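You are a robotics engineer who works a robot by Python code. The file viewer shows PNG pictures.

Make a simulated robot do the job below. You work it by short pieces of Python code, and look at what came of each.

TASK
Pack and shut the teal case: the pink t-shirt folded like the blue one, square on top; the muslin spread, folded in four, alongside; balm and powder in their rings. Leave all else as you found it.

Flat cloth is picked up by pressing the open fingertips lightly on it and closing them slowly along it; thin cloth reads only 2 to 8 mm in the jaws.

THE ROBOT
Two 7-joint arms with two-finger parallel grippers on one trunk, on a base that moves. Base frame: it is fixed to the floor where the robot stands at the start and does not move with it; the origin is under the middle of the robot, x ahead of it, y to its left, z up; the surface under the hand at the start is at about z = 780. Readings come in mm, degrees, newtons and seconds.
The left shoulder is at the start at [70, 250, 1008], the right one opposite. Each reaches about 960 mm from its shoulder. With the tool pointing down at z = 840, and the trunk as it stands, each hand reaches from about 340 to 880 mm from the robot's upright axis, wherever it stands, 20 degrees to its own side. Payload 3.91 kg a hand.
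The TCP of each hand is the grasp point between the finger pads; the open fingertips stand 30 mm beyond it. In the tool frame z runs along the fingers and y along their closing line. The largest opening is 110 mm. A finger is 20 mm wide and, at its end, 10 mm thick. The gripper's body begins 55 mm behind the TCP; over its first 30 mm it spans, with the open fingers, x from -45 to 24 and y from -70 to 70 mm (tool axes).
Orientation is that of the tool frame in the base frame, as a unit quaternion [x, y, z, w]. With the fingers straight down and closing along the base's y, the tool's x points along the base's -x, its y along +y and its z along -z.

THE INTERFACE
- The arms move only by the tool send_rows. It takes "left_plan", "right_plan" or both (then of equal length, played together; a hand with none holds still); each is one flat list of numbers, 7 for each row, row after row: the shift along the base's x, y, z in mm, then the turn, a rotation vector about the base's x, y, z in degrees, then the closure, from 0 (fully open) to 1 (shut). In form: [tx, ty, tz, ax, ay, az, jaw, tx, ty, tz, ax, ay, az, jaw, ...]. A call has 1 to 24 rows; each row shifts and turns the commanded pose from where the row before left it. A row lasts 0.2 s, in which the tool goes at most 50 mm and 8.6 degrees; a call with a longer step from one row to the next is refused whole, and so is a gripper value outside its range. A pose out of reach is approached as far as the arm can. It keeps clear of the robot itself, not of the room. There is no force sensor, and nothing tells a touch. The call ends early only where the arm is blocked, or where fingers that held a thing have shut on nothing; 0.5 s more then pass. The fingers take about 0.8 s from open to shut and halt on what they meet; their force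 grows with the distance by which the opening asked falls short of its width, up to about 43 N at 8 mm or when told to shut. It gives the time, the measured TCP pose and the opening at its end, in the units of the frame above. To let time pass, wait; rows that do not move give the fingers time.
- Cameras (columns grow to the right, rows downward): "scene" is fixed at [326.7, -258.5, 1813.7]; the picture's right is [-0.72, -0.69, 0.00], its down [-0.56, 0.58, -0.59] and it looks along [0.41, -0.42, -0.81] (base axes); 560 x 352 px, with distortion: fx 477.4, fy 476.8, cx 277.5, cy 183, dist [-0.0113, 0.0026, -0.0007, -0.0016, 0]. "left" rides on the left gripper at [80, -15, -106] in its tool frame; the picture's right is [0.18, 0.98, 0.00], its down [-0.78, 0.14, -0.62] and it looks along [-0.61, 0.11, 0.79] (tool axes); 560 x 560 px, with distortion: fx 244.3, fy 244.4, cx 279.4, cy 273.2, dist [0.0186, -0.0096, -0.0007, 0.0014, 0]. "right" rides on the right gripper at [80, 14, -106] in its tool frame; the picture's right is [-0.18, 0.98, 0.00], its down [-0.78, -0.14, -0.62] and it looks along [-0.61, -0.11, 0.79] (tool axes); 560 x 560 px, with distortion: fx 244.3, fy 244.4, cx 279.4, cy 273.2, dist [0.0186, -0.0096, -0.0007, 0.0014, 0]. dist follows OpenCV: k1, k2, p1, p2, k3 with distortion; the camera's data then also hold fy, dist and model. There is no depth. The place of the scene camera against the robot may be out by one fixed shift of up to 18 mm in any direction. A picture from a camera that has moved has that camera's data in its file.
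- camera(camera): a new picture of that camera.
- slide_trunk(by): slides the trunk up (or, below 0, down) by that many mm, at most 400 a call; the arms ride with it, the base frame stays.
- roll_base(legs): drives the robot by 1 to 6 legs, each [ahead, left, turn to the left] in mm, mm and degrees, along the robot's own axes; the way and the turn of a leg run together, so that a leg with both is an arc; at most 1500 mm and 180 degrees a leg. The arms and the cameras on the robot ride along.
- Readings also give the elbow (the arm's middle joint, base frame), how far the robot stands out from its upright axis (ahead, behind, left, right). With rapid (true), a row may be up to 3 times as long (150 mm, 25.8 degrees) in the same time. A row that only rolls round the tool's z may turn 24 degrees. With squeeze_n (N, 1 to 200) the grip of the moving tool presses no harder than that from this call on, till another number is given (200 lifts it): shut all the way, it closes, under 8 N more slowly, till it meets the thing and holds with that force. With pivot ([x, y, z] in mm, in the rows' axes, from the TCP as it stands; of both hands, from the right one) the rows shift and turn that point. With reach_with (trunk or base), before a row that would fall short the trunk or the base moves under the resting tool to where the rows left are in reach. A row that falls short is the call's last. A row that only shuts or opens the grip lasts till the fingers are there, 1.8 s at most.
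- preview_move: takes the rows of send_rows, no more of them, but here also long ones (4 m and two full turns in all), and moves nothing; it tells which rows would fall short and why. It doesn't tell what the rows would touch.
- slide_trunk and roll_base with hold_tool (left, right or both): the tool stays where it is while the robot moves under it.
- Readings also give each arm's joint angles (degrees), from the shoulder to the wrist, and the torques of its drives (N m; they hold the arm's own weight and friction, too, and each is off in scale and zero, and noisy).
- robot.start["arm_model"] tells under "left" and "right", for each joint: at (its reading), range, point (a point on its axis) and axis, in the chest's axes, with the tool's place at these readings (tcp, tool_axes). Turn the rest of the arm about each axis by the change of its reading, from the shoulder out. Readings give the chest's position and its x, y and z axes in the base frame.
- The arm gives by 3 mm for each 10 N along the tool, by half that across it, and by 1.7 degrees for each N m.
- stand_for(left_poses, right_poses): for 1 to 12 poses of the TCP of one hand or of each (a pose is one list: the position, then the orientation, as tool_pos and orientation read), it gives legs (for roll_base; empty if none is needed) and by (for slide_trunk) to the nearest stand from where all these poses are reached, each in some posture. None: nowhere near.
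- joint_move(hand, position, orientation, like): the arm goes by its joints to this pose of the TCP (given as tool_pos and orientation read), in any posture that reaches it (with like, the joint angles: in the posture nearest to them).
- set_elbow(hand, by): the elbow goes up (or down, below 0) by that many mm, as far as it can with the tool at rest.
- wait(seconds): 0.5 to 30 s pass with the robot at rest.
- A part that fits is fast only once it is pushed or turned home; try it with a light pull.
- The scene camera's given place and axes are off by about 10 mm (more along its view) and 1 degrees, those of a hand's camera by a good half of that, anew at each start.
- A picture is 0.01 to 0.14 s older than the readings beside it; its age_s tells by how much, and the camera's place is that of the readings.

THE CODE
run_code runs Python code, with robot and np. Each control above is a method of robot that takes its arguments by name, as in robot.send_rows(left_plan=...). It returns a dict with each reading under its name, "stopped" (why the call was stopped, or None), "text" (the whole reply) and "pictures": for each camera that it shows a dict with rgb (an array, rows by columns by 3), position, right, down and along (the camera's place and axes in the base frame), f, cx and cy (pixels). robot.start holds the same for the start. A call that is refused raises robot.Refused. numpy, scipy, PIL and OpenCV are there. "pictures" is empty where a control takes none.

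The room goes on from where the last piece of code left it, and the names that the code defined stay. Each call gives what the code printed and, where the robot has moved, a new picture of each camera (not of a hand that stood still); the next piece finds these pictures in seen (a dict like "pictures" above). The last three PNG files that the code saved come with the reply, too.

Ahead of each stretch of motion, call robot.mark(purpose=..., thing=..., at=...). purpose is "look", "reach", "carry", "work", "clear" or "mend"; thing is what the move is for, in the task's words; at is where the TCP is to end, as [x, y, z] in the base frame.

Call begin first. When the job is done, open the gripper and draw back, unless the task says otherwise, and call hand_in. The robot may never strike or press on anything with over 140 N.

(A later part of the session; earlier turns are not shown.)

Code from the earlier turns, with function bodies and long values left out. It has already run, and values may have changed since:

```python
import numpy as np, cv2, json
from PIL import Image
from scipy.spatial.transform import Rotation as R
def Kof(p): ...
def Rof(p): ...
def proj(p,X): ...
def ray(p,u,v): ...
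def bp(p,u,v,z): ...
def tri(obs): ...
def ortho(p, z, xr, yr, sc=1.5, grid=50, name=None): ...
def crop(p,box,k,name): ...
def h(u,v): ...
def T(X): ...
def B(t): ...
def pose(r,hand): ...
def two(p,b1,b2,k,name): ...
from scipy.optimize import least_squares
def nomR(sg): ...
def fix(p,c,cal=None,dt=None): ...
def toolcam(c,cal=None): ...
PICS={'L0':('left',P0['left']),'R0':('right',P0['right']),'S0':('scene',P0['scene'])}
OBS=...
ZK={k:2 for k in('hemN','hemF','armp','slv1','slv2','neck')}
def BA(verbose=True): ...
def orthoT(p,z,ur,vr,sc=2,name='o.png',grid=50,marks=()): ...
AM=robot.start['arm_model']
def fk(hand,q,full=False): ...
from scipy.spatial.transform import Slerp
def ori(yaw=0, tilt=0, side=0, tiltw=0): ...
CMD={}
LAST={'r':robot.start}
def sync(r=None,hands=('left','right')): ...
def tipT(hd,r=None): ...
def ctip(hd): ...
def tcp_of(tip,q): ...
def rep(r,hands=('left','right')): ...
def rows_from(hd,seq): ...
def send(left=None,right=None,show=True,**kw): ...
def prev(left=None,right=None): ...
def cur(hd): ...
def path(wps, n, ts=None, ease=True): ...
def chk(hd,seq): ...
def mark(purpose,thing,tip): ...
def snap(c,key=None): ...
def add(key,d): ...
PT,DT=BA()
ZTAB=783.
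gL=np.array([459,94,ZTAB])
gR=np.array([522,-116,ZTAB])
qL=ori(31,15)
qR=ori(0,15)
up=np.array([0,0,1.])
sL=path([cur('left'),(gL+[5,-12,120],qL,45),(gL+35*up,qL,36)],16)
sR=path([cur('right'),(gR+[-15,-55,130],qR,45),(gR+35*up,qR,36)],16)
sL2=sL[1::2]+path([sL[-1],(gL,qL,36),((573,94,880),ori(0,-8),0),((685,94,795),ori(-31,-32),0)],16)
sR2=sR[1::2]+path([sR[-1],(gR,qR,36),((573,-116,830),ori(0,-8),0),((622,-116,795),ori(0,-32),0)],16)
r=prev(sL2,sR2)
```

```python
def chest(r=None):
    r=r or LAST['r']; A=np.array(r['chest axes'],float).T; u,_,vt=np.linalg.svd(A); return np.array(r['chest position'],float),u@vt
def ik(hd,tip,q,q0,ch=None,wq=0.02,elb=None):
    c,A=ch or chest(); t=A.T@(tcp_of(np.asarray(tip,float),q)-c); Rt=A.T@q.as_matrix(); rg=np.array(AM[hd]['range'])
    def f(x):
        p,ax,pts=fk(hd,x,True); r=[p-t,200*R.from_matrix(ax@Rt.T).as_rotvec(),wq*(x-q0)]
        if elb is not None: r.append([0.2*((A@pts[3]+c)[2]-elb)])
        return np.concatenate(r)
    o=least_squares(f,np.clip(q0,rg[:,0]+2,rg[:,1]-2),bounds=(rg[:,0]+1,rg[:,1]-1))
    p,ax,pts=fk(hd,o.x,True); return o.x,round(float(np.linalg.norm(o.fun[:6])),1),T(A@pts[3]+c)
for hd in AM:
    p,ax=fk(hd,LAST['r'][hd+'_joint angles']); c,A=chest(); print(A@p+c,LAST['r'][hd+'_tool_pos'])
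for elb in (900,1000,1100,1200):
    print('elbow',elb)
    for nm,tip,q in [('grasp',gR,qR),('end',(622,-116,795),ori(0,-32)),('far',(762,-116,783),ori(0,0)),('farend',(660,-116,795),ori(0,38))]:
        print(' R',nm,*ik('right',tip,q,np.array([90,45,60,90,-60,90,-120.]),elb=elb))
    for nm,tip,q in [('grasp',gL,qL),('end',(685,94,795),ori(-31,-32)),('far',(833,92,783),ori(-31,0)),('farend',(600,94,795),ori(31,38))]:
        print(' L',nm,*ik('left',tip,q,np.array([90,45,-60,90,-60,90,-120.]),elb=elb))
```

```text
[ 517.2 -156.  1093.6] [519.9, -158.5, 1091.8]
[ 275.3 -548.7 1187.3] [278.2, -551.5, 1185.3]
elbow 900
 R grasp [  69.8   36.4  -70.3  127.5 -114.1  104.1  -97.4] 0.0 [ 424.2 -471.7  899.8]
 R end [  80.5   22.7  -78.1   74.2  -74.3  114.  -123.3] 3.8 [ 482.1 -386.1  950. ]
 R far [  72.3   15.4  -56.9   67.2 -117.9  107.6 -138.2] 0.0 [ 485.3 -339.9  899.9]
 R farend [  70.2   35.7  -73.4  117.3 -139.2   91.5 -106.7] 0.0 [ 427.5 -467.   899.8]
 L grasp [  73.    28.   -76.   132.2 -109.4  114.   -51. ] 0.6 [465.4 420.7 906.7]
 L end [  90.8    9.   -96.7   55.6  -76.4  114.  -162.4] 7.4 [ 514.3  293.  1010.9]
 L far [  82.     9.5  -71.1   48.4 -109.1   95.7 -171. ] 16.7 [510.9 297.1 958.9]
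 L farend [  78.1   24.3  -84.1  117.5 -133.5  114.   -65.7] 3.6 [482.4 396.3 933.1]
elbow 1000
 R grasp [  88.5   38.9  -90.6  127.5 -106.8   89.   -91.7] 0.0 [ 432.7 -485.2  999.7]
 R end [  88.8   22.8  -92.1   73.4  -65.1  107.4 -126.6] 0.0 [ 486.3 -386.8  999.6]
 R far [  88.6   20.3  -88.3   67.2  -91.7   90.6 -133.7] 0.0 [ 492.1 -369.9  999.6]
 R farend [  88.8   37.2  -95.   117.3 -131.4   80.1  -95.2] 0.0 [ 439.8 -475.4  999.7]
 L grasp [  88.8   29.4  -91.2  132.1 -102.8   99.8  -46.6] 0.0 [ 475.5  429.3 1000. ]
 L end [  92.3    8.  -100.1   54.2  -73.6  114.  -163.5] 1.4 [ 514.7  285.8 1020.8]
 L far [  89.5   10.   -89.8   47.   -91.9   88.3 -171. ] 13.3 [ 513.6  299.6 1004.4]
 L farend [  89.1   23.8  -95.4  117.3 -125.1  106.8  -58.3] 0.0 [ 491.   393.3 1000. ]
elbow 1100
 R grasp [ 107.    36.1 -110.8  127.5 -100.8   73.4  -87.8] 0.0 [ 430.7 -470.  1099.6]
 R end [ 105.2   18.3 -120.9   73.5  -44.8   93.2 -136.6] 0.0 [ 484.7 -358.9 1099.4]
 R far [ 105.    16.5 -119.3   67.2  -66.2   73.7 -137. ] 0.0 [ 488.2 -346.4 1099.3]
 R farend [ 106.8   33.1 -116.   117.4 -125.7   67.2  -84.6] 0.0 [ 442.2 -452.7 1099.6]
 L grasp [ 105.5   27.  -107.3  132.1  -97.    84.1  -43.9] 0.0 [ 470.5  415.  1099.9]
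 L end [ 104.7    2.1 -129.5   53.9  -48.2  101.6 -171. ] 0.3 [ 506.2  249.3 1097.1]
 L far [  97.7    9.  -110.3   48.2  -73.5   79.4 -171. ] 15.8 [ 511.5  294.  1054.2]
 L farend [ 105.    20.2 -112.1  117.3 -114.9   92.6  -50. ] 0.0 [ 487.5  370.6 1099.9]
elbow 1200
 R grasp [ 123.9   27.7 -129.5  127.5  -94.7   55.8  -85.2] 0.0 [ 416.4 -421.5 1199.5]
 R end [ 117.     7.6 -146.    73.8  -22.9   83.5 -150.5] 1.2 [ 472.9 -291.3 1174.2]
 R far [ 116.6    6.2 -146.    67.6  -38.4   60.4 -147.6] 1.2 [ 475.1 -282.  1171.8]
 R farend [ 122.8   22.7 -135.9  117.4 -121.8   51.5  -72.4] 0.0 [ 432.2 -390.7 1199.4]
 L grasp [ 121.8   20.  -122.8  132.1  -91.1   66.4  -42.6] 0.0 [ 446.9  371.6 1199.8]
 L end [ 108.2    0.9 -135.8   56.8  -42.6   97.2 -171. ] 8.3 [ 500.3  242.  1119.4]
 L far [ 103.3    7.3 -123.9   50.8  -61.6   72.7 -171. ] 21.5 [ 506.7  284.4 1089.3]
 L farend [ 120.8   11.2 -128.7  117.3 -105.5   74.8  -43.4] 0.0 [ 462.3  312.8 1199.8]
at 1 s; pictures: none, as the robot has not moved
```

```python
tgt=gR+[0,0,75]
qg,e,el=ik('right',tgt,qR,np.array([98,38,-100,127,-104,81,-90.]),elb=1060); print(qg,e,el)
q0=np.array(LAST['r']['right_joint angles']); c,A=chest()
for s in np.linspace(0,1,11):
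    p,ax,pts=fk('right',q0+(qg-q0)*s,True); print(round(s,1),'tip',T(A@(p+30*ax[:,2])+c),'elbow',T(A@pts[3]+c),'wrist',T(A@pts[5]+c))
```

```text
[ 99.1  38.8 -89.  126.7 -95.3  90.4 -92.7] 0.0 [ 429.  -484.7 1060. ]
0.0 tip [ 398.3 -467.4 1157.3] elbow [  60.9 -559.2 1253.3] wrist [ 397.5 -466.  1377.3]
0.1 tip [ 395.2 -507.2 1103.7] elbow [  47.9 -595.5 1194.2] wrist [ 388.4 -525.7 1322.8]
0.2 tip [ 404.5 -521.2 1043.8] elbow [  53.  -622.6 1132.8] wrist [ 394.8 -558.  1260.5]
0.3 tip [ 425.4 -509.5  986.5] elbow [  75.8 -639.8 1074.9] wrist [ 415.7 -561.3 1200.1]
0.4 tip [ 454.  -474.8  938.4] elbow [ 114.5 -646.6 1025.8] wrist [ 446.1 -536.6 1149.4]
0.5 tip [ 484.  -421.9  903.4] elbow [ 165.5 -642.9  989.9] wrist [ 478.5 -487.6 1113.3]
0.6 tip [ 509.7 -357.2  881.6] elbow [ 224.1 -628.9  970.3] wrist [ 504.8 -419.9 1092.4]
0.7 tip [ 526.5 -287.7  870.4] elbow [ 285.  -605.2  968.6] wrist [ 518.1 -341.1 1083.7]
0.8 tip [ 532.9 -220.4  865.5] elbow [ 342.7 -572.5  984.4] wrist [ 515.1 -259.1 1081.3]
0.9 tip [ 530.1 -161.5  862.3] elbow [ 392.1 -531.9 1015.9] wrist [ 496.  -181.8 1078.7]
1.0 tip [ 522. -116.  858.] elbow [ 429.  -484.7 1060. ] wrist [ 465.  -116.  1070.5]
at 1 s; pictures: none, as the robot has not moved
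```

```python
mark('reach','pink t-shirt',gL+45*up)
sL=path([cur('left'),(gL+[5,-12,125],qL,50),(gL+45*up,qL,36)],10); print(chk('left',sL))
send(left=sL)
tgt=gR+[0,0,110]
qg,e,el=ik('right',tgt,qR,qg,elb=1075)
mark('reach','pink t-shirt',tgt)
r=robot.joint_move(hand='right',position=[float(x) for x in tcp_of(tgt,qR)],orientation=[float(x) for x in qR.as_quat()],like=[float(x) for x in qg])
CMD['right']=(tcp_of(tgt,qR),qR); rep(r)
```

```text
(np.float64(35.4), np.float64(6.0))
left tip [458.3  94.5 828.5] err [-0.7  0.5  0.5] rot [-0.1  0.1  0.1] open 35.9 q [118.6, 26.1, -110.9, 132.5, -86.9, 77.9, -46.2] tq [18.96, -0.29, 9.03, -0.85, -0.42, 0.24, 0.08]
left tip [458.9  95.2 828.5] err [-0.1  1.2  0.5] rot [-0.1  0.1  0.1] open 35.9 q [118.9, 26.0, -111.2, 132.6, -86.8, 77.6, -46.1] tq [18.57, -0.5, 8.77, -0.98, -0.47, 0.2, 0.1]
right tip [ 521.6 -116.   893.2] err [-0.4  0.   0.2] rot [-0.1  0.1 -0. ] open 110.0 q [100.5, 38.4, -84.0, 126.0, -91.2, 94.7, -93.1] tq [19.53, -1.15, 9.18, -1.35, -0.24, 0.02, 0.13]
at 9 s; pictures: scene, right, left
```

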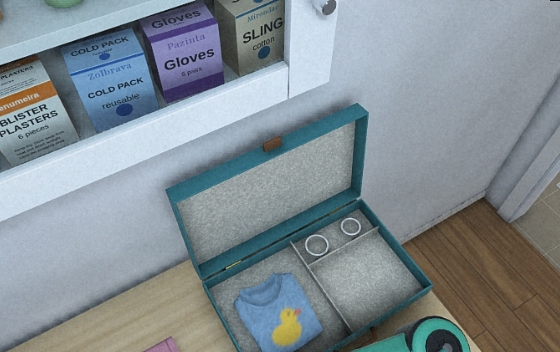

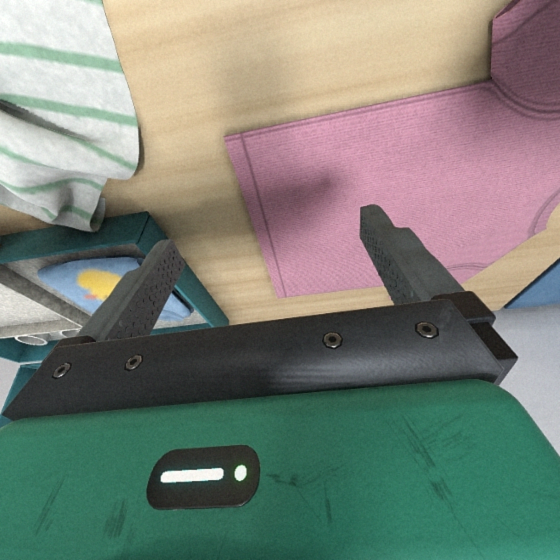

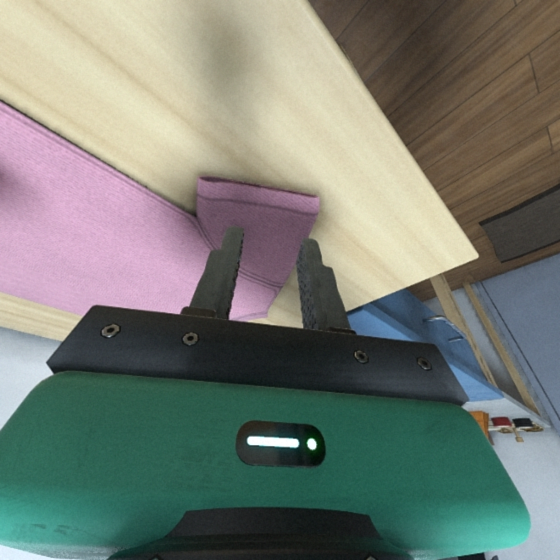

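```python
PICS['L2']=('left',seen['left']);PICS['R2']=('right',seen['right'])
crop(seen['left'],(170,150,350,330),6,'c1.png')
crop(seen['right'],(60,100,320,320),4.5,'c2.png')
crop(seen['right'],(440,0,560,130),6,'c3.png')
for k in('L2','R2'):
    c,p=PICS[k]; f=fix(p,c); print(k,{n:np.round(proj(f,PT[n]),1).tolist() for n in('hemN','hemF','armp','slv1','slv2','neck','cFL')})
```

```text
L2 {'hemN': [-1000.0, -1000.0], 'hemF': [-99.2, 254.9], 'armp': [197.7, 215.7], 'slv1': [198.9, 171.6], 'slv2': [320.3, 194.6], 'neck': [267.6, 314.7], 'cFL': [-1000.0, -1000.0]}
R2 {'hemN': [224.3, 138.5], 'hemF': [277.9, 299.2], 'armp': [493.5, 81.2], 'slv1': [492.0, 21.2], 'slv2': [-1000.0, -1000.0], 'neck': [607.6, 159.4], 'cFL': [135.4, 244.8]}
at 9 s; pictures: c1.png, c2.png, c3.png
```

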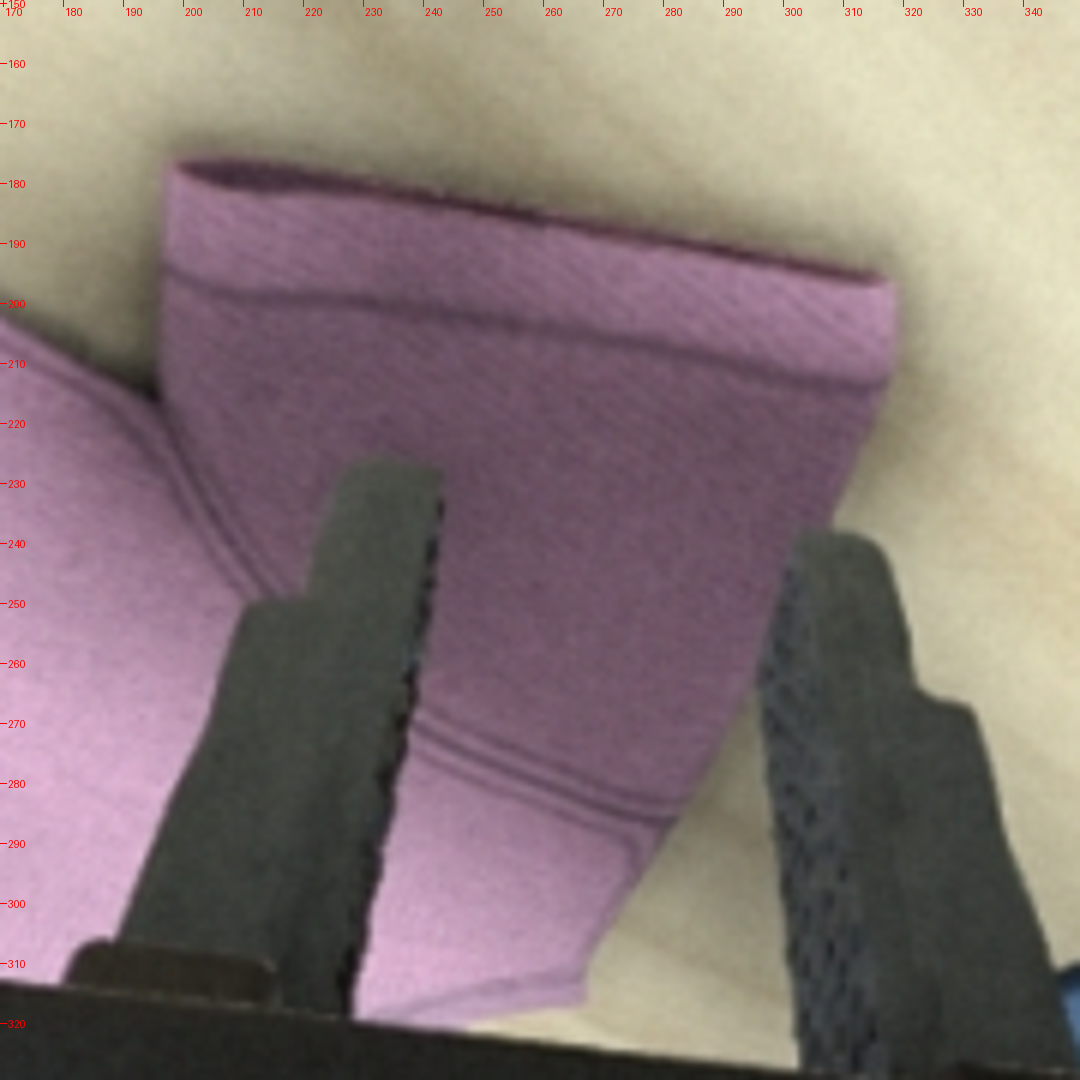

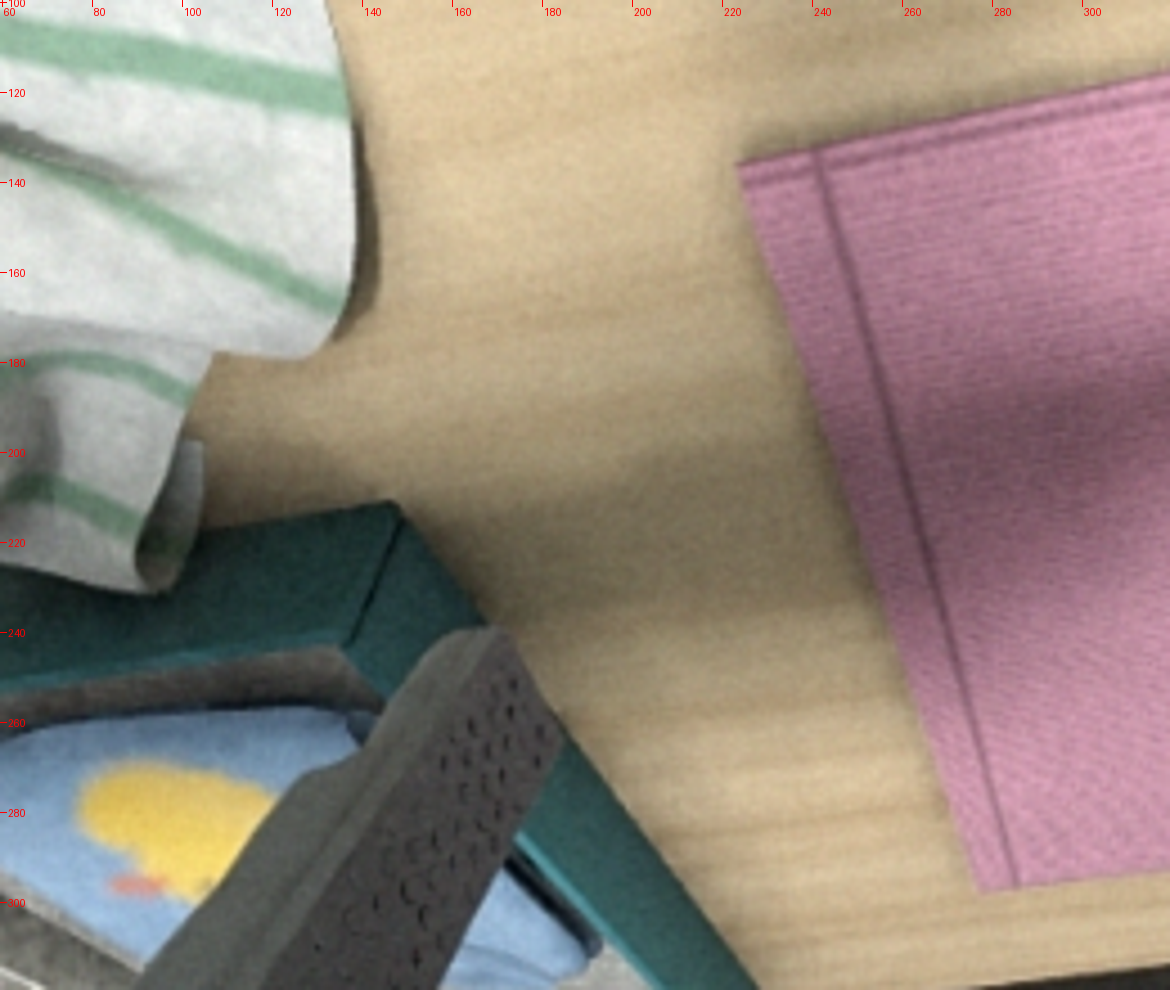

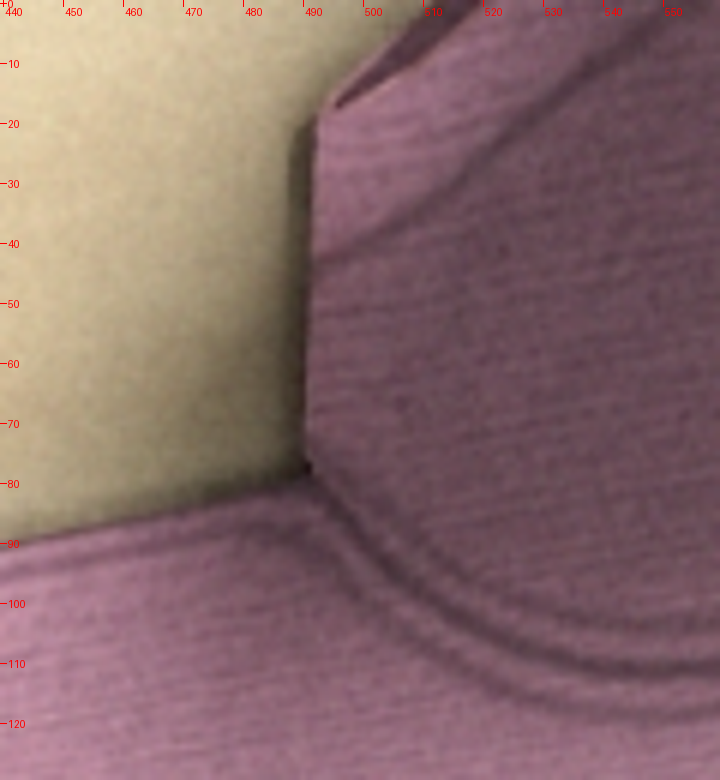

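```python
add('L2',dict(slv1=(197.5,176),slv2=(318,195.8),armp=(196,216.5),neck=(267,316.5)))
add('R2',dict(hemN=(223,135.5),hemF=(277,297.5),armp=(490.5,79),slv1=(492.5,17.5),cFL=(136.5,243)))
PT,DT=BA()
for k in('hemN','hemF','armp','slv1','slv2','neck','fs1','fs2'): print(k,T(PT[k]))
Lc=fix(seen['left'],'left');Rc=fix(seen['right'],'right')
def pads(tip,q,op):
    return [T(tcp_of(tip,q)+q.apply([x,sg*(op/2+y),30])) for sg in(1,-1) for x in(10,-10) for y in(0,10)]
orthoT(Lc,783,(400,560),(10,180),4,'c1.png',10,pads(gL,qL,36))
orthoT(Rc,783,(470,630),(-200,-30),4,'c2.png',10,pads(gR,qR,36))
```

```text
cost 35.27606717270826 zt 782.9945195808357 screws [ 23.8 -63.1  24.6  44.8]
{'left': [3.29, -1.76, -0.15, -0.06, -0.74, -0.03], 'right': [7.56, 0.04, 11.15, 0.75, -0.15, -0.34], 'scene': [-2.17, 4.19, -2.06, 0.25, 0.17, 0.61]}
{'L0': [-1.0, -0.7, -2.2], 'R0': [-0.1, -0.6, 1.9], 'L1': [-0.0, 0.9, -1.5], 'R1': [1.5, -0.0, 0.9], 'L2': [-1.5, 0.3, -1.1], 'R2': [1.3, -0.1, 1.8]}
tipleft [[0.1, -0.3], [0.3, 0.3], [-0.2, -0.1], [-0.6, 0.7]]
scrleft [[-0.1, -0.1], [0.0, 0.1], [0.2, 0.1], [0.0, -0.1]]
tipright [[-0.6, -0.8], [1.0, 0.8], [-0.1, -1.2], [0.1, 0.7]]
scrright [[0.1, 0.6], [0.2, 0.3], [-0.1, -0.1], [-0.2, -0.6]]
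L0 {'hemN': [0.1, -0.4], 'hemF': [0.5, -0.2], 'armp': [-0.4, -0.3], 'slv1': [-0.1, 0.4], 'slv2': [-0.5, -0.0], 'neck': [0.6, 0.3], 'hingeL': [0.2, 0.2], 'fs1': [0.0, -0.3], 'fs2': [-0.5, -0.2]}
R0 {'hemN': [-0.2, -0.4], 'hemF': [-0.8, -0.8], 'armp': [-1.1, -0.2], 'slv1': [1.2, 0.1], 'slv2': [0.4, -0.1], 'neck': [0.1, 1.6], 'hingeL': [0.2, 0.6], 'div': [0.2, -0.2], 'ring': [0.1, 0.0], 'T': [0.2, -0.0], 'divR': [0.2, 0.1], 'neckL': [0.2, 0.3], 'neckR': [0.1, -0.6], 'blueFR': [-0.2, 0.0], 'cFL': [-0.4, 1.4], 'mA': [-0.2, -0.2], 'cFR': [0.2, -0.2], 'yel': [0.1, -0.2], 'blu': [-0.1, 0.1], 'tFR': [-0.3, -0.1]}
S0 {'hemF': [-0.0, -0.4], 'hingeL': [0.6, 0.7], 'div': [-0.1, -0.1], 'ring': [-0.0, 0.1], 'T': [0.3, -0.4], 'divR': [0.2, -0.0], 'neckL': [-0.7, 0.8], 'neckR': [-0.2, -0.5], 'blueFR': [-0.1, 0.0], 'ring2': [-0.0, 0.0], 'cBR': [0.0, -0.0]}
L1 {'hemN': [-0.1, 0.2], 'hemF': [0.0, -0.0], 'armp': [0.1, 0.3], 'slv1': [0.4, -0.1], 'slv2': [-0.5, -0.3], 'neck': [-0.1, -1.0], 'div': [-0.1, 0.2], 'neckL': [-0.3, 0.3], 'neckR': [-0.1, -0.2], 'cFL': [0.9, -0.6], 'mA': [-0.2, 0.4], 'fs1': [0.1, 0.3], 'fs2': [0.5, 0.2]}
R1 {'hingeL': [-0.4, 0.4], 'div': [-0.1, -0.4], 'ring': [-0.1, 0.0], 'T': [0.3, -0.3], 'divR': [-0.1, -0.0], 'neckL': [-1.2, -0.1], 'neckR': [0.2, 0.2], 'blueFR': [0.1, -0.1], 'cFL': [0.4, 0.7], 'mA': [0.2, -0.5], 'ring2': [-0.1, 0.0], 'cFR': [-0.1, 0.3], 'cBR': [0.0, -0.0], 'yel': [-0.1, 0.2], 'blu': [0.1, -0.1], 'tFR': [0.5, 0.1]}
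L2 {'armp': [-0.2, 0.5], 'slv1': [0.2, -0.8], 'slv2': [0.2, 0.5], 'neck': [-0.3, -0.5]}
R2 {'hemN': [0.3, 0.2], 'hemF': [0.3, 0.2], 'armp': [0.4, -0.3], 'slv1': [-0.2, 0.4], 'cFL': [-0.6, -0.2]}
hemN [ 508.6 -146.6  785. ]
hemF [ 775.6 -150.   785.4]
armp [509.5  58.  784.6]
slv1 [474.1  42.2 785.5]
slv2 [429.9 114.7 784.4]
neck [599.  204.9 785.3]
fs1 [816.6  39.1 785. ]
fs2 [862.7 111.8 784.9]
at 9 s; pictures: c1.png, c2.png
```

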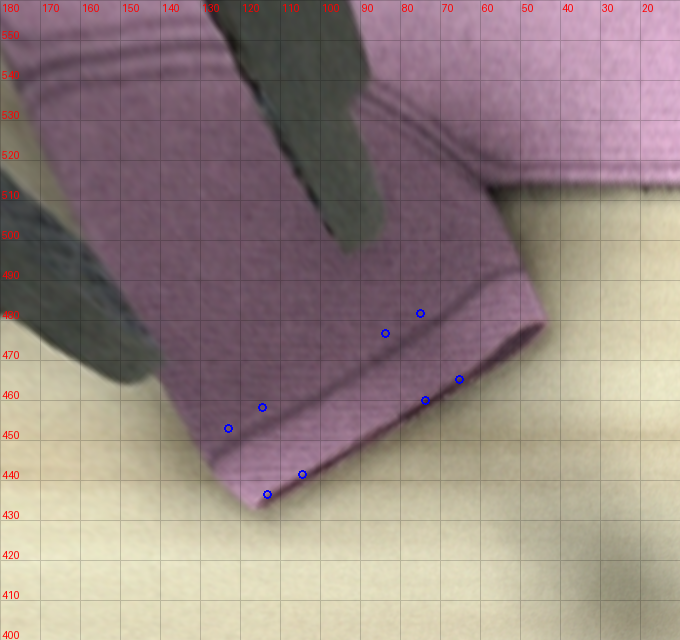

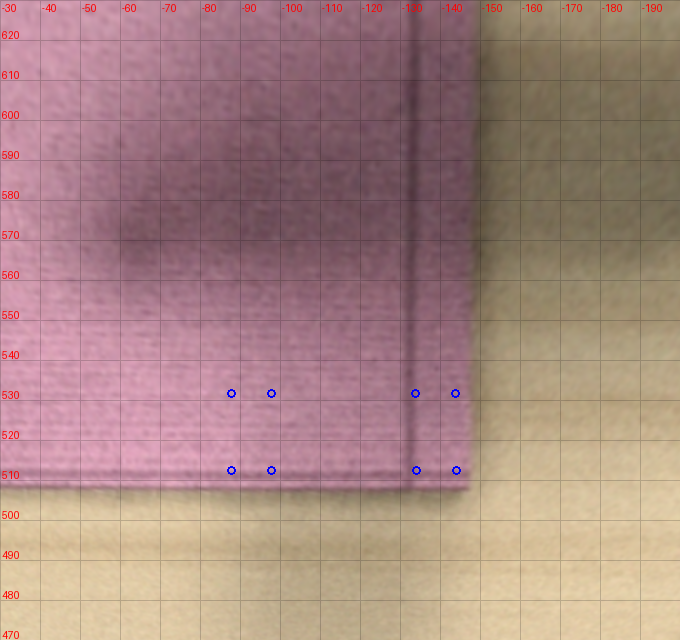

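```python
gL=np.array([464,96,785.]); gR=np.array([523,-116,782.])
mark('reach','pink t-shirt',gL)
sL=path([cur('left'),(gL+14*up,qL,36)],6)+[(gL+z*up,qL,36) for z in(8,3,0,0)]
sR=path([cur('right'),(gR+14*up,qR,36)],6)+[(gR+z*up,qR,36) for z in(8,3,0,0)]
r=send(sL,sR)
```

```text
left tip [463.5  96.6 787.8] err [-0.5  0.6  2.8] rot [-0.2 -0.   0.2] open 35.9 q [114.3, 25.1, -114.7, 132.3, -93.7, 75.8, -43.8] tq [17.08, -0.83, 7.07, 0.13, -0.04, -0.29, 0.04]
right tip [ 523.3 -115.7  785.4] err [0.3 0.3 3.4] rot [ 0.1 -0.1  0. ] open 35.9 q [90.0, 38.9, -91.6, 127.8, -106.1, 88.4, -91.1] tq [16.64, -1.83, 6.45, 0.68, 0.06, -0.32, 0.07]
at 12 s; pictures: scene, right, left
```

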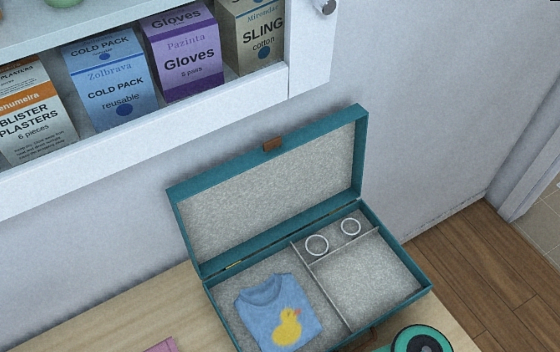

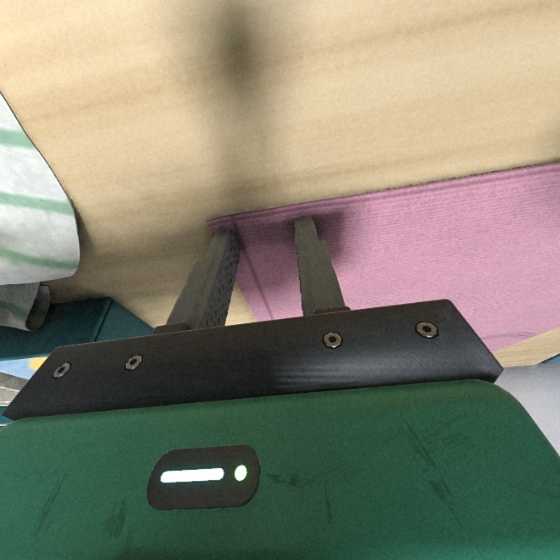

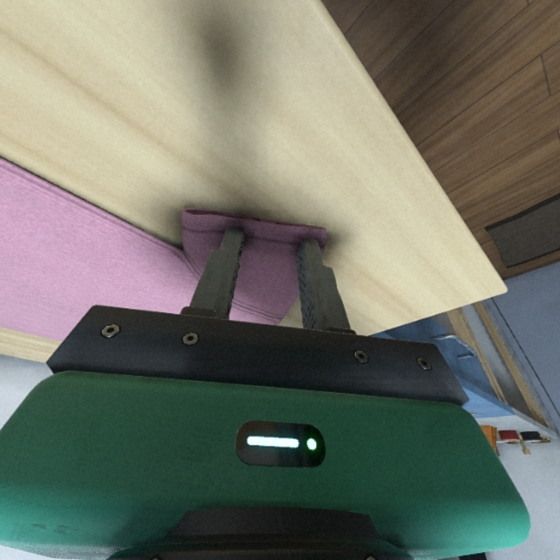

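```python
mark('work','pink t-shirt',gL)
ops=[31,26,21,16,11,0,0]
sL=[(gL+0.7*up,qL,o) for o in ops]
sR=[(gR+1.2*up+np.array([0,0.4*(36-max(o,6)),0]),qR,o) for o in ops]
r=send(sL,sR)
def zoom(cs=('left','right'),box=(130,120,430,330),k=3,name='z.png'):
    ims=[]
    for c in cs:
        im=Image.fromarray(robot.camera(camera=c)['pictures'][c]['rgb']).crop(box); a=np.asarray(im).astype(float)/255
        im=Image.fromarray((255*a**0.75).astype(np.uint8)); ims.append(im.resize((im.width*k,im.height*k),Image.BICUBIC))
    o=Image.new('RGB',(sum(i.width for i in ims),ims[0].height)); x=0
    for i in ims: o.paste(i,(x,0)); x+=i.width
    o.save(name)
zoom(box=(170,150,370,320))
```

```text
left tip [463.7  96.3 787.9] err [-0.3  0.3  2.2] rot [-0.4 -0.2  0. ] open 3.9 q [114.4, 25.2, -114.6, 132.5, -93.8, 75.8, -43.8] tq [17.54, -0.95, 7.19, 0.0, -0.16, 0.13, 0.13]
right tip [ 523.3 -104.   785.2] err [0.3 0.  2. ] rot [ 0.1  0.1 -0.1] open 3.9 q [90.8, 36.9, -92.1, 127.0, -105.5, 88.3, -89.7] tq [16.91, -1.7, 6.96, 0.46, -0.02, -0.37, 0.15]
at 13 s; pictures: scene, right, left, z.png
```

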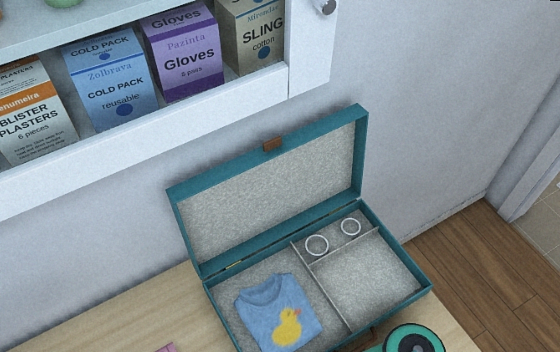

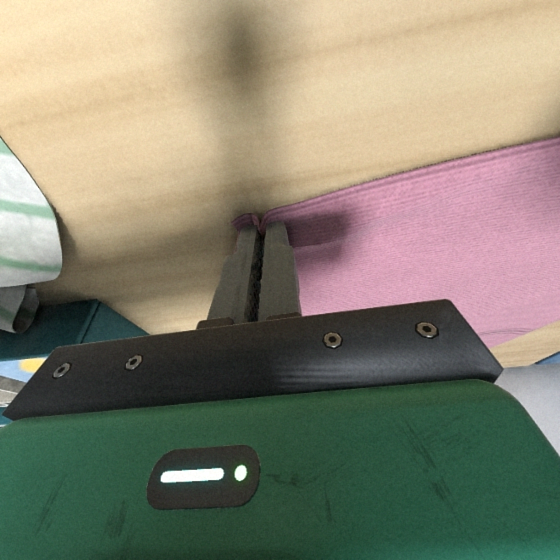

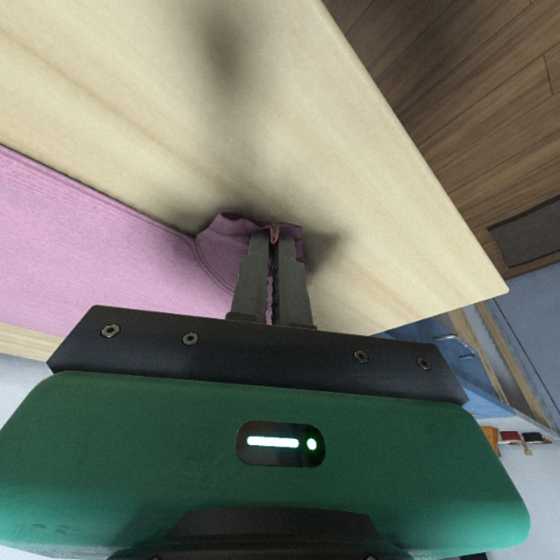

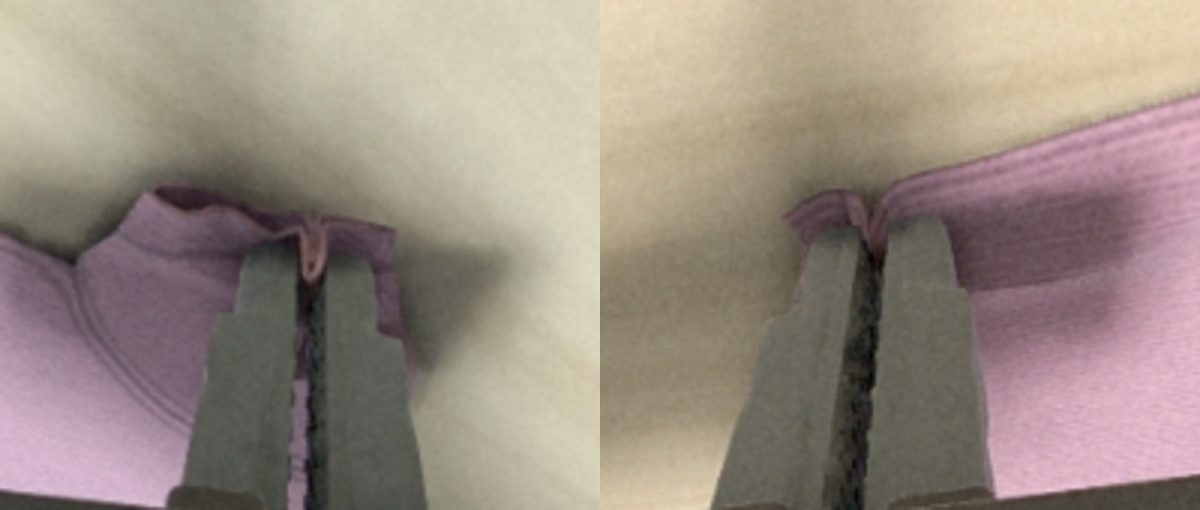

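```python
def arc(g,e,hgt,q0,q1,ths,op=0,qf=None):
    g=np.asarray(g,float);e=np.asarray(e,float); sl=Slerp([0,1],R.concatenate([q0,q1])); out=[]
    for th in np.radians(ths):
        s=(1-np.cos(th))/2; p=g+(e-g)*s+up*hgt*np.sin(th); k=min(1,th/np.radians(160))
        out.append((p,qf(k) if qf else sl(k),op))
    return out
gL0=np.array([464,96,788.]); gR0=np.array([523,-104,785.5])
eL=np.array([671,96,797.]); eR=np.array([608,-104,795.])
qLe=ori(-25,-30); qRe=ori(0,-32)
ths=[5,13,24,36,49,62,75,88,101,114,126,137,146,152]
sL=arc(gL0,eL,84,qL,qLe,ths); sR=arc(gR0,eR,35,qR,qRe,ths)
print(chk('left',sL),chk('right',sR)); r=prev(sL+arc(gL0,eL,84,qL,qLe,[165,180]),sR+arc(gR0,eR,35,qR,qRe,[165,180]))
if 'every row' in r['text']:
    mark('work','pink t-shirt',eL); r=send(sL,sR)
    orthoT(snap('left'),787,(450,800),(-200,250),2,'c1.png'); orthoT(snap('right'),787,(450,800),(-200,250),2,'c2.png')
```

```text
(np.float64(25.2), np.float64(5.7)) (np.float64(11.7), np.float64(3.8))
every row is in reach
left tip [658.2  97.1 836.5] err [-0.7  1.1  0.6] rot [-0.1 -0.   0.2] open 3.9 q [101.4, 14.3, -106.0, 67.7, -62.0, 106.8, -149.6] tq [28.86, 0.34, 10.58, -0.71, 0.09, 0.51, 0.14]
right tip [ 602.9 -103.3  810.7] err [-0.1  0.7 -0.2] rot [-0.  -0.1 -0.1] open 3.9 q [92.0, 24.6, -93.4, 81.0, -63.2, 103.8, -121.5] tq [26.28, -0.29, 10.28, 0.23, 0.35, 0.31, 0.13]
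at 17 s; pictures: scene, right, left, c1.png, c2.png
```

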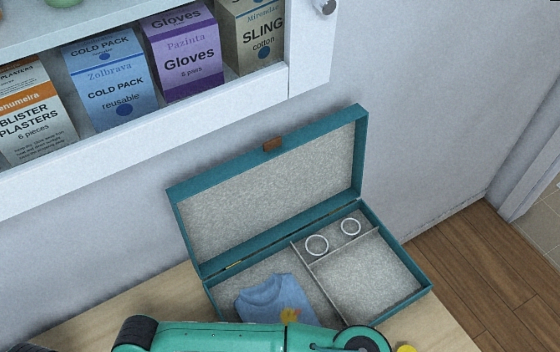

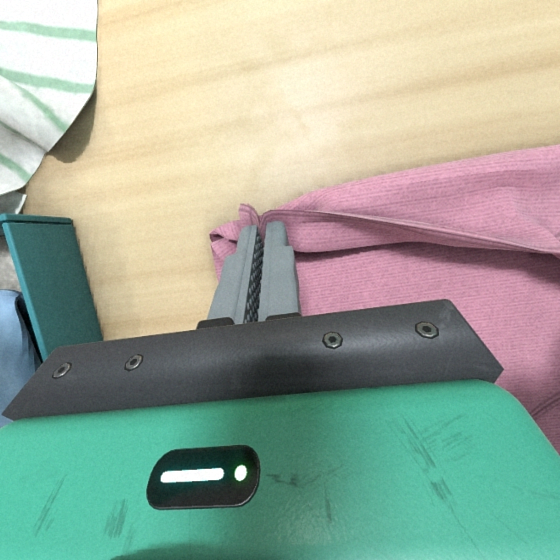

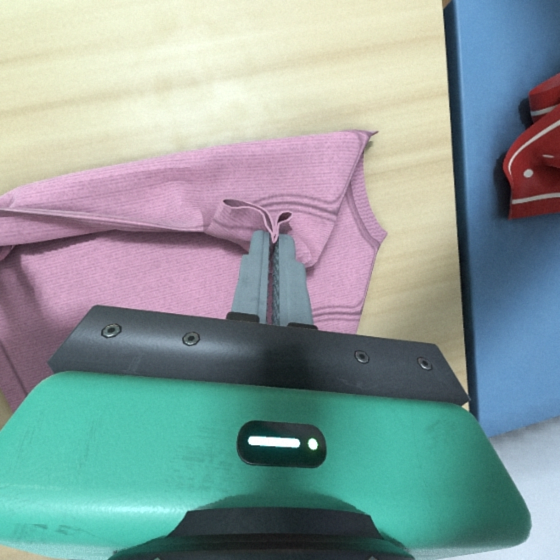

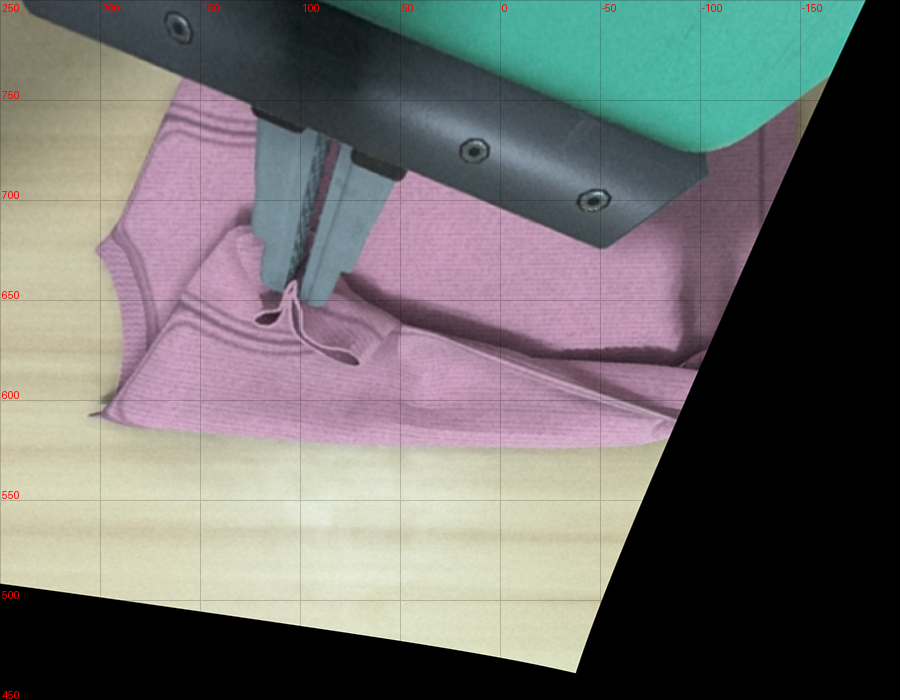

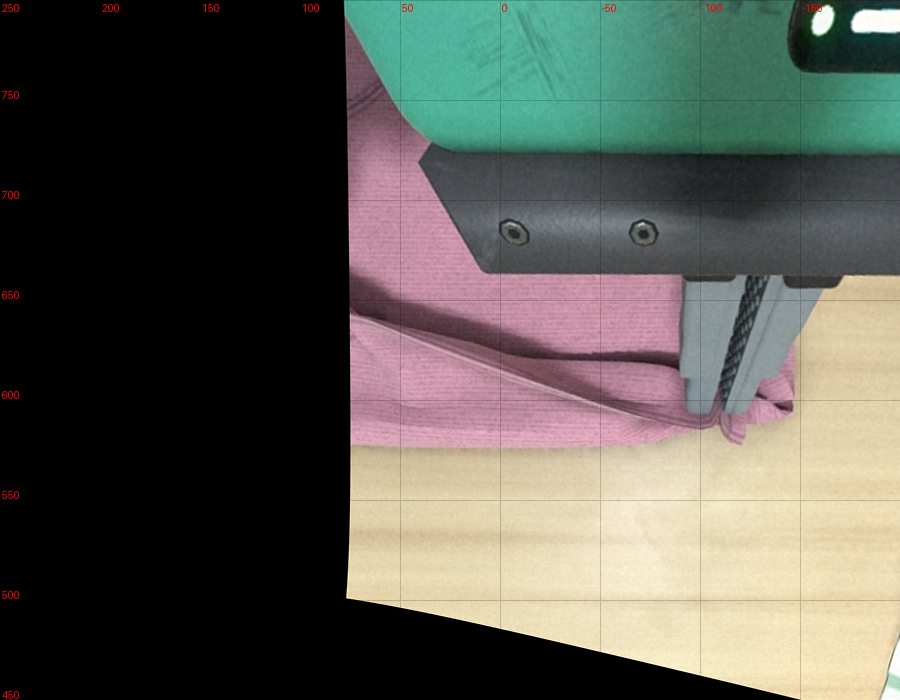

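```python
for tl in (-40,-50,-60):
  for dz in (0,120):
    c,A=chest(); ch=(c+dz*up,A)
    print(tl,dz,'R',*ik('right',(585,-104,803),ori(0,tl),np.array(LAST['r']['right_joint angles']),ch=ch))
    print(tl,dz,'L',*ik('left',(606,96,803),ori(-20,tl),np.array(LAST['r']['left_joint angles']),ch=ch))
for tl in (-45,-55):
    sL=path([cur('left'),((592,96,850),ori(-15,-36),0),((606,96,803),ori(-20,tl),0)],10)
    sR=path([cur('right'),((574,-104,818),ori(0,-38),0),((585,-104,803),ori(0,tl),0)],10)
    prev(sL,sR)
```

```text
-40 0 R [  89.    23.   -93.7   76.4  -57.   109.1 -122.6] 0.0 [ 488.3 -386.5  999.7]
-40 0 L [  96.9   13.8 -107.7   69.5  -55.5  110.8 -144.5] 0.0 [ 509.3  328.2 1047.6]
-40 120 R [  80.3   20.9  -97.8   71.6  -64.3  102.  -128.9] 0.0 [ 487.3 -372.7 1060.5]
-40 120 L [  87.3   11.3 -111.2   64.4  -61.9  103.6 -148.6] 0.0 [ 513.2  311.7 1100.2]
-50 0 R [  89.2   19.7  -98.5   68.7  -48.7  114.  -125.9] 0.0 [ 495.8 -364.7  998.8]
-50 0 L [ 100.7    6.4 -122.8   60.7  -41.8  114.  -152.7] 0.0 [ 512.6  279.6 1069.5]
-50 120 R [  77.8   17.1  -97.3   62.1  -59.5  110.2 -132.2] 0.0 [ 491.5 -346.9 1042.8]
-50 120 L [  84.     6.4 -111.7   53.4  -59.1  113.6 -152.5] 0.0 [ 514.5  277.4 1077.2]
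-60 0 R [  97.5   12.5 -122.2   61.2  -28.5  114.  -137.9] 0.0 [ 505.3 -318.7 1047.9]
-60 0 L [ 105.7   -3.5 -146.    55.9  -22.8  114.  -164.8] 11.7 [ 505.8  215.8 1098. ]
-60 120 R [  81.    11.3 -111.1   51.9  -44.9  114.  -139.6] 0.0 [ 502.9 -308.7 1058.4]
-60 120 L [  90.    -6.3 -146.    42.3  -29.4  114.  -167.4] 2.9 [ 513.5  196.  1109.5]
every row is in reach
every row is in reach
at 17 s; pictures: scene
```

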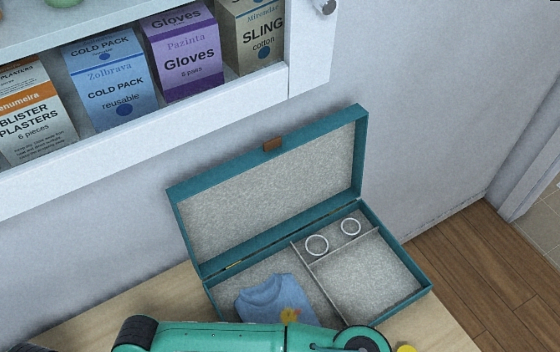

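```python
sL=path([cur('left'),((625,97,858),ori(-20,-36),0),((598,98,864),ori(-18,-43),0),((610,98,842),ori(-20,-50),0),((618,98,822),ori(-20,-54),0)],10,ts=[0,1,2,3,4])
sR=path([cur('right'),((588,-104,823),ori(0,-38),0),((574,-104,827),ori(0,-44),0),((581,-104,818),ori(0,-51),0),((587,-104,809),ori(0,-55),0)],10,ts=[0,1,2,3,4])
r=prev(sL,sR)
if 'every row' in r['text']:
    mark('work','pink t-shirt',(618,98,822)); r=send(sL,sR)
    orthoT(snap('left'),788,(480,760),(-200,250),2.2,'c1.png'); orthoT(snap('right'),788,(480,760),(-200,250),2.2,'c2.png')
```

```text
every row is in reach
left tip [617.4  99.1 823. ] err [-0.6  1.1  1. ] rot [0.1 0.  0.2] open 3.9 q [107.5, -1.8, -142.9, 55.6, -25.7, 114.5, -164.2] tq [29.37, 0.63, 4.6, -3.09, 0.05, 0.87, 0.07]
right tip [ 586.6 -104.2  809.3] err [-0.4 -0.2  0.3] rot [ 0.1 -0.1  0. ] open 3.9 q [94.4, 16.8, -109.7, 65.5, -38.5, 113.5, -130.9] tq [26.57, -1.24, 8.41, -1.48, 0.39, 0.44, 0.05]
at 19 s; pictures: scene, right, left, c1.png, c2.png
```

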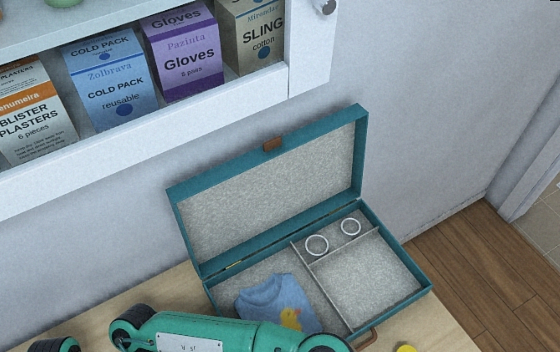

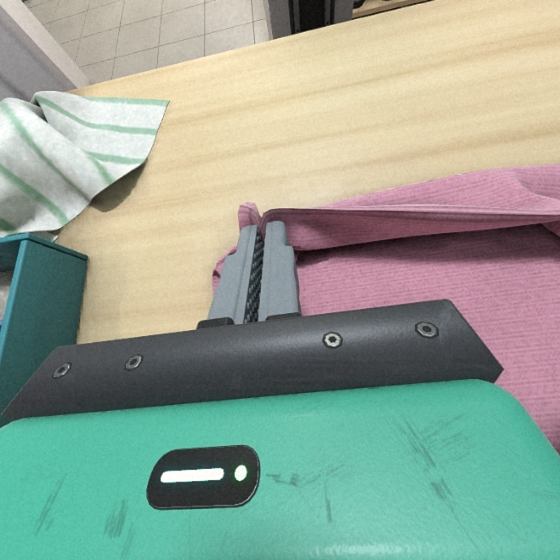

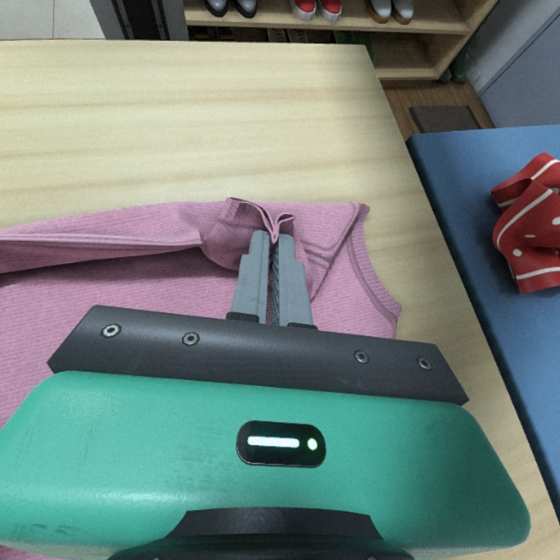

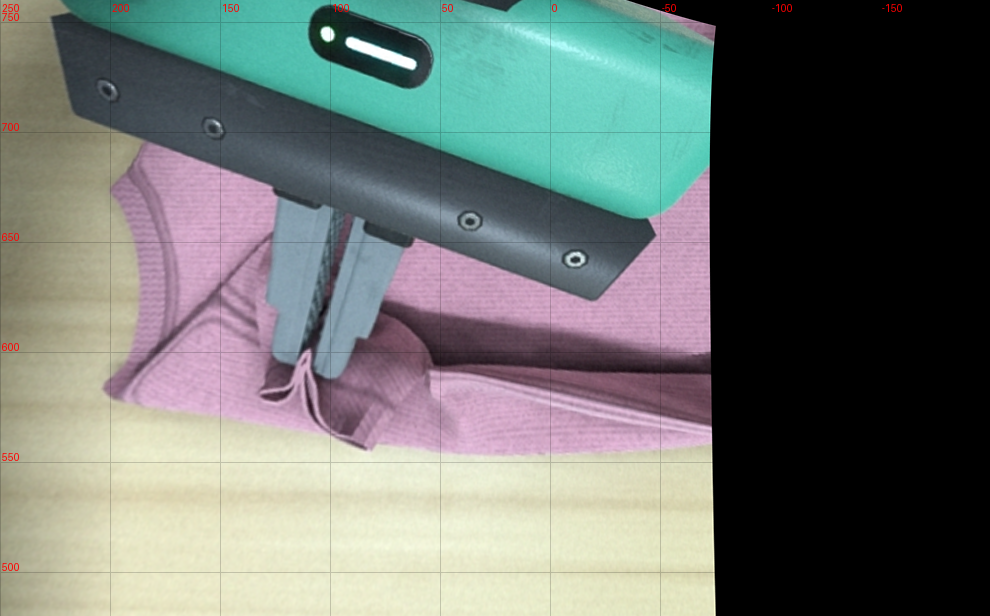

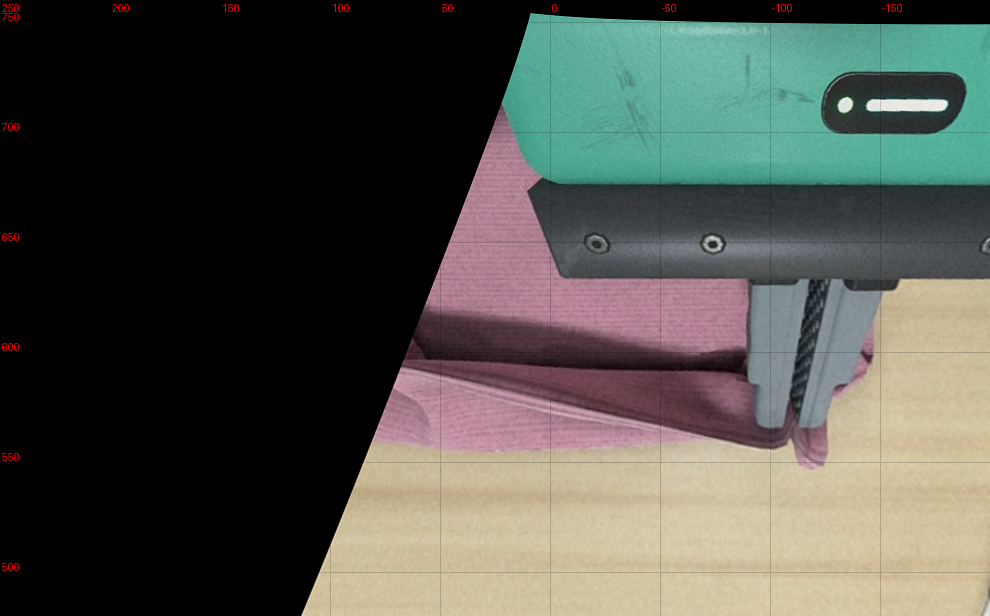

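```python
def lowest(tip,q):
    t=tcp_of(np.asarray(tip,float),q); pts=[[x,y,z] for x in(-45,24) for y in(-70,70) for z in(-55,-85)]+[[105,y,z] for y in(-40,40) for z in(-85,-130)]
    return round(float((q.apply(pts)+t)[:,2].min()),1)
qLp=ori(31,15,tiltw=-55)
sL=path([cur('left'),((595,100,850),ori(8,0,tiltw=-47),0),((560,103,862),qLp,0)],9,ts=[0,1,2])
sR=path([cur('right'),((575,-105,821),ori(0,-52),0),((560,-106,823),ori(0,-48),0)],9,ts=[0,1,2])
print(chk('left',sL),[lowest(a,b) for a,b,c in sL]); r=prev(sL,sR)
if 'every row' in r['text']:
    mark('mend','pink t-shirt',(560,103,862)); r=send(sL,sR)
    orthoT(snap('left'),788,(480,760),(-200,250),2.2,'c1.png'); orthoT(snap('right'),788,(480,760),(-200,250),2.2,'c2.png')
```

```text
(np.float64(10.7), np.float64(7.2)) [840.9, 848.1, 856.4, 864.6, 868.9, 870.2, 871.0, 871.3, 871.2]
every row is in reach
left tip [559.1 103.1 862.8] err [-0.9  0.1  0.8] rot [ 0.  -0.3 -0.1] open 3.9 q [116.7, 13.5, -129.9, 81.2, -30.4, 99.2, -105.4] tq [26.4, 0.02, 8.68, -2.4, 0.41, 0.68, 0.1]
right tip [ 560.4 -105.8  822.8] err [ 0.4  0.2 -0.2] rot [0.2 0.2 0. ] open 3.9 q [98.2, 21.7, -108.9, 77.6, -40.9, 106.2, -126.5] tq [26.05, -0.95, 9.47, -1.12, 0.49, 0.43, 0.09]
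at 22 s; pictures: scene, right, left, c1.png, c2.png
```

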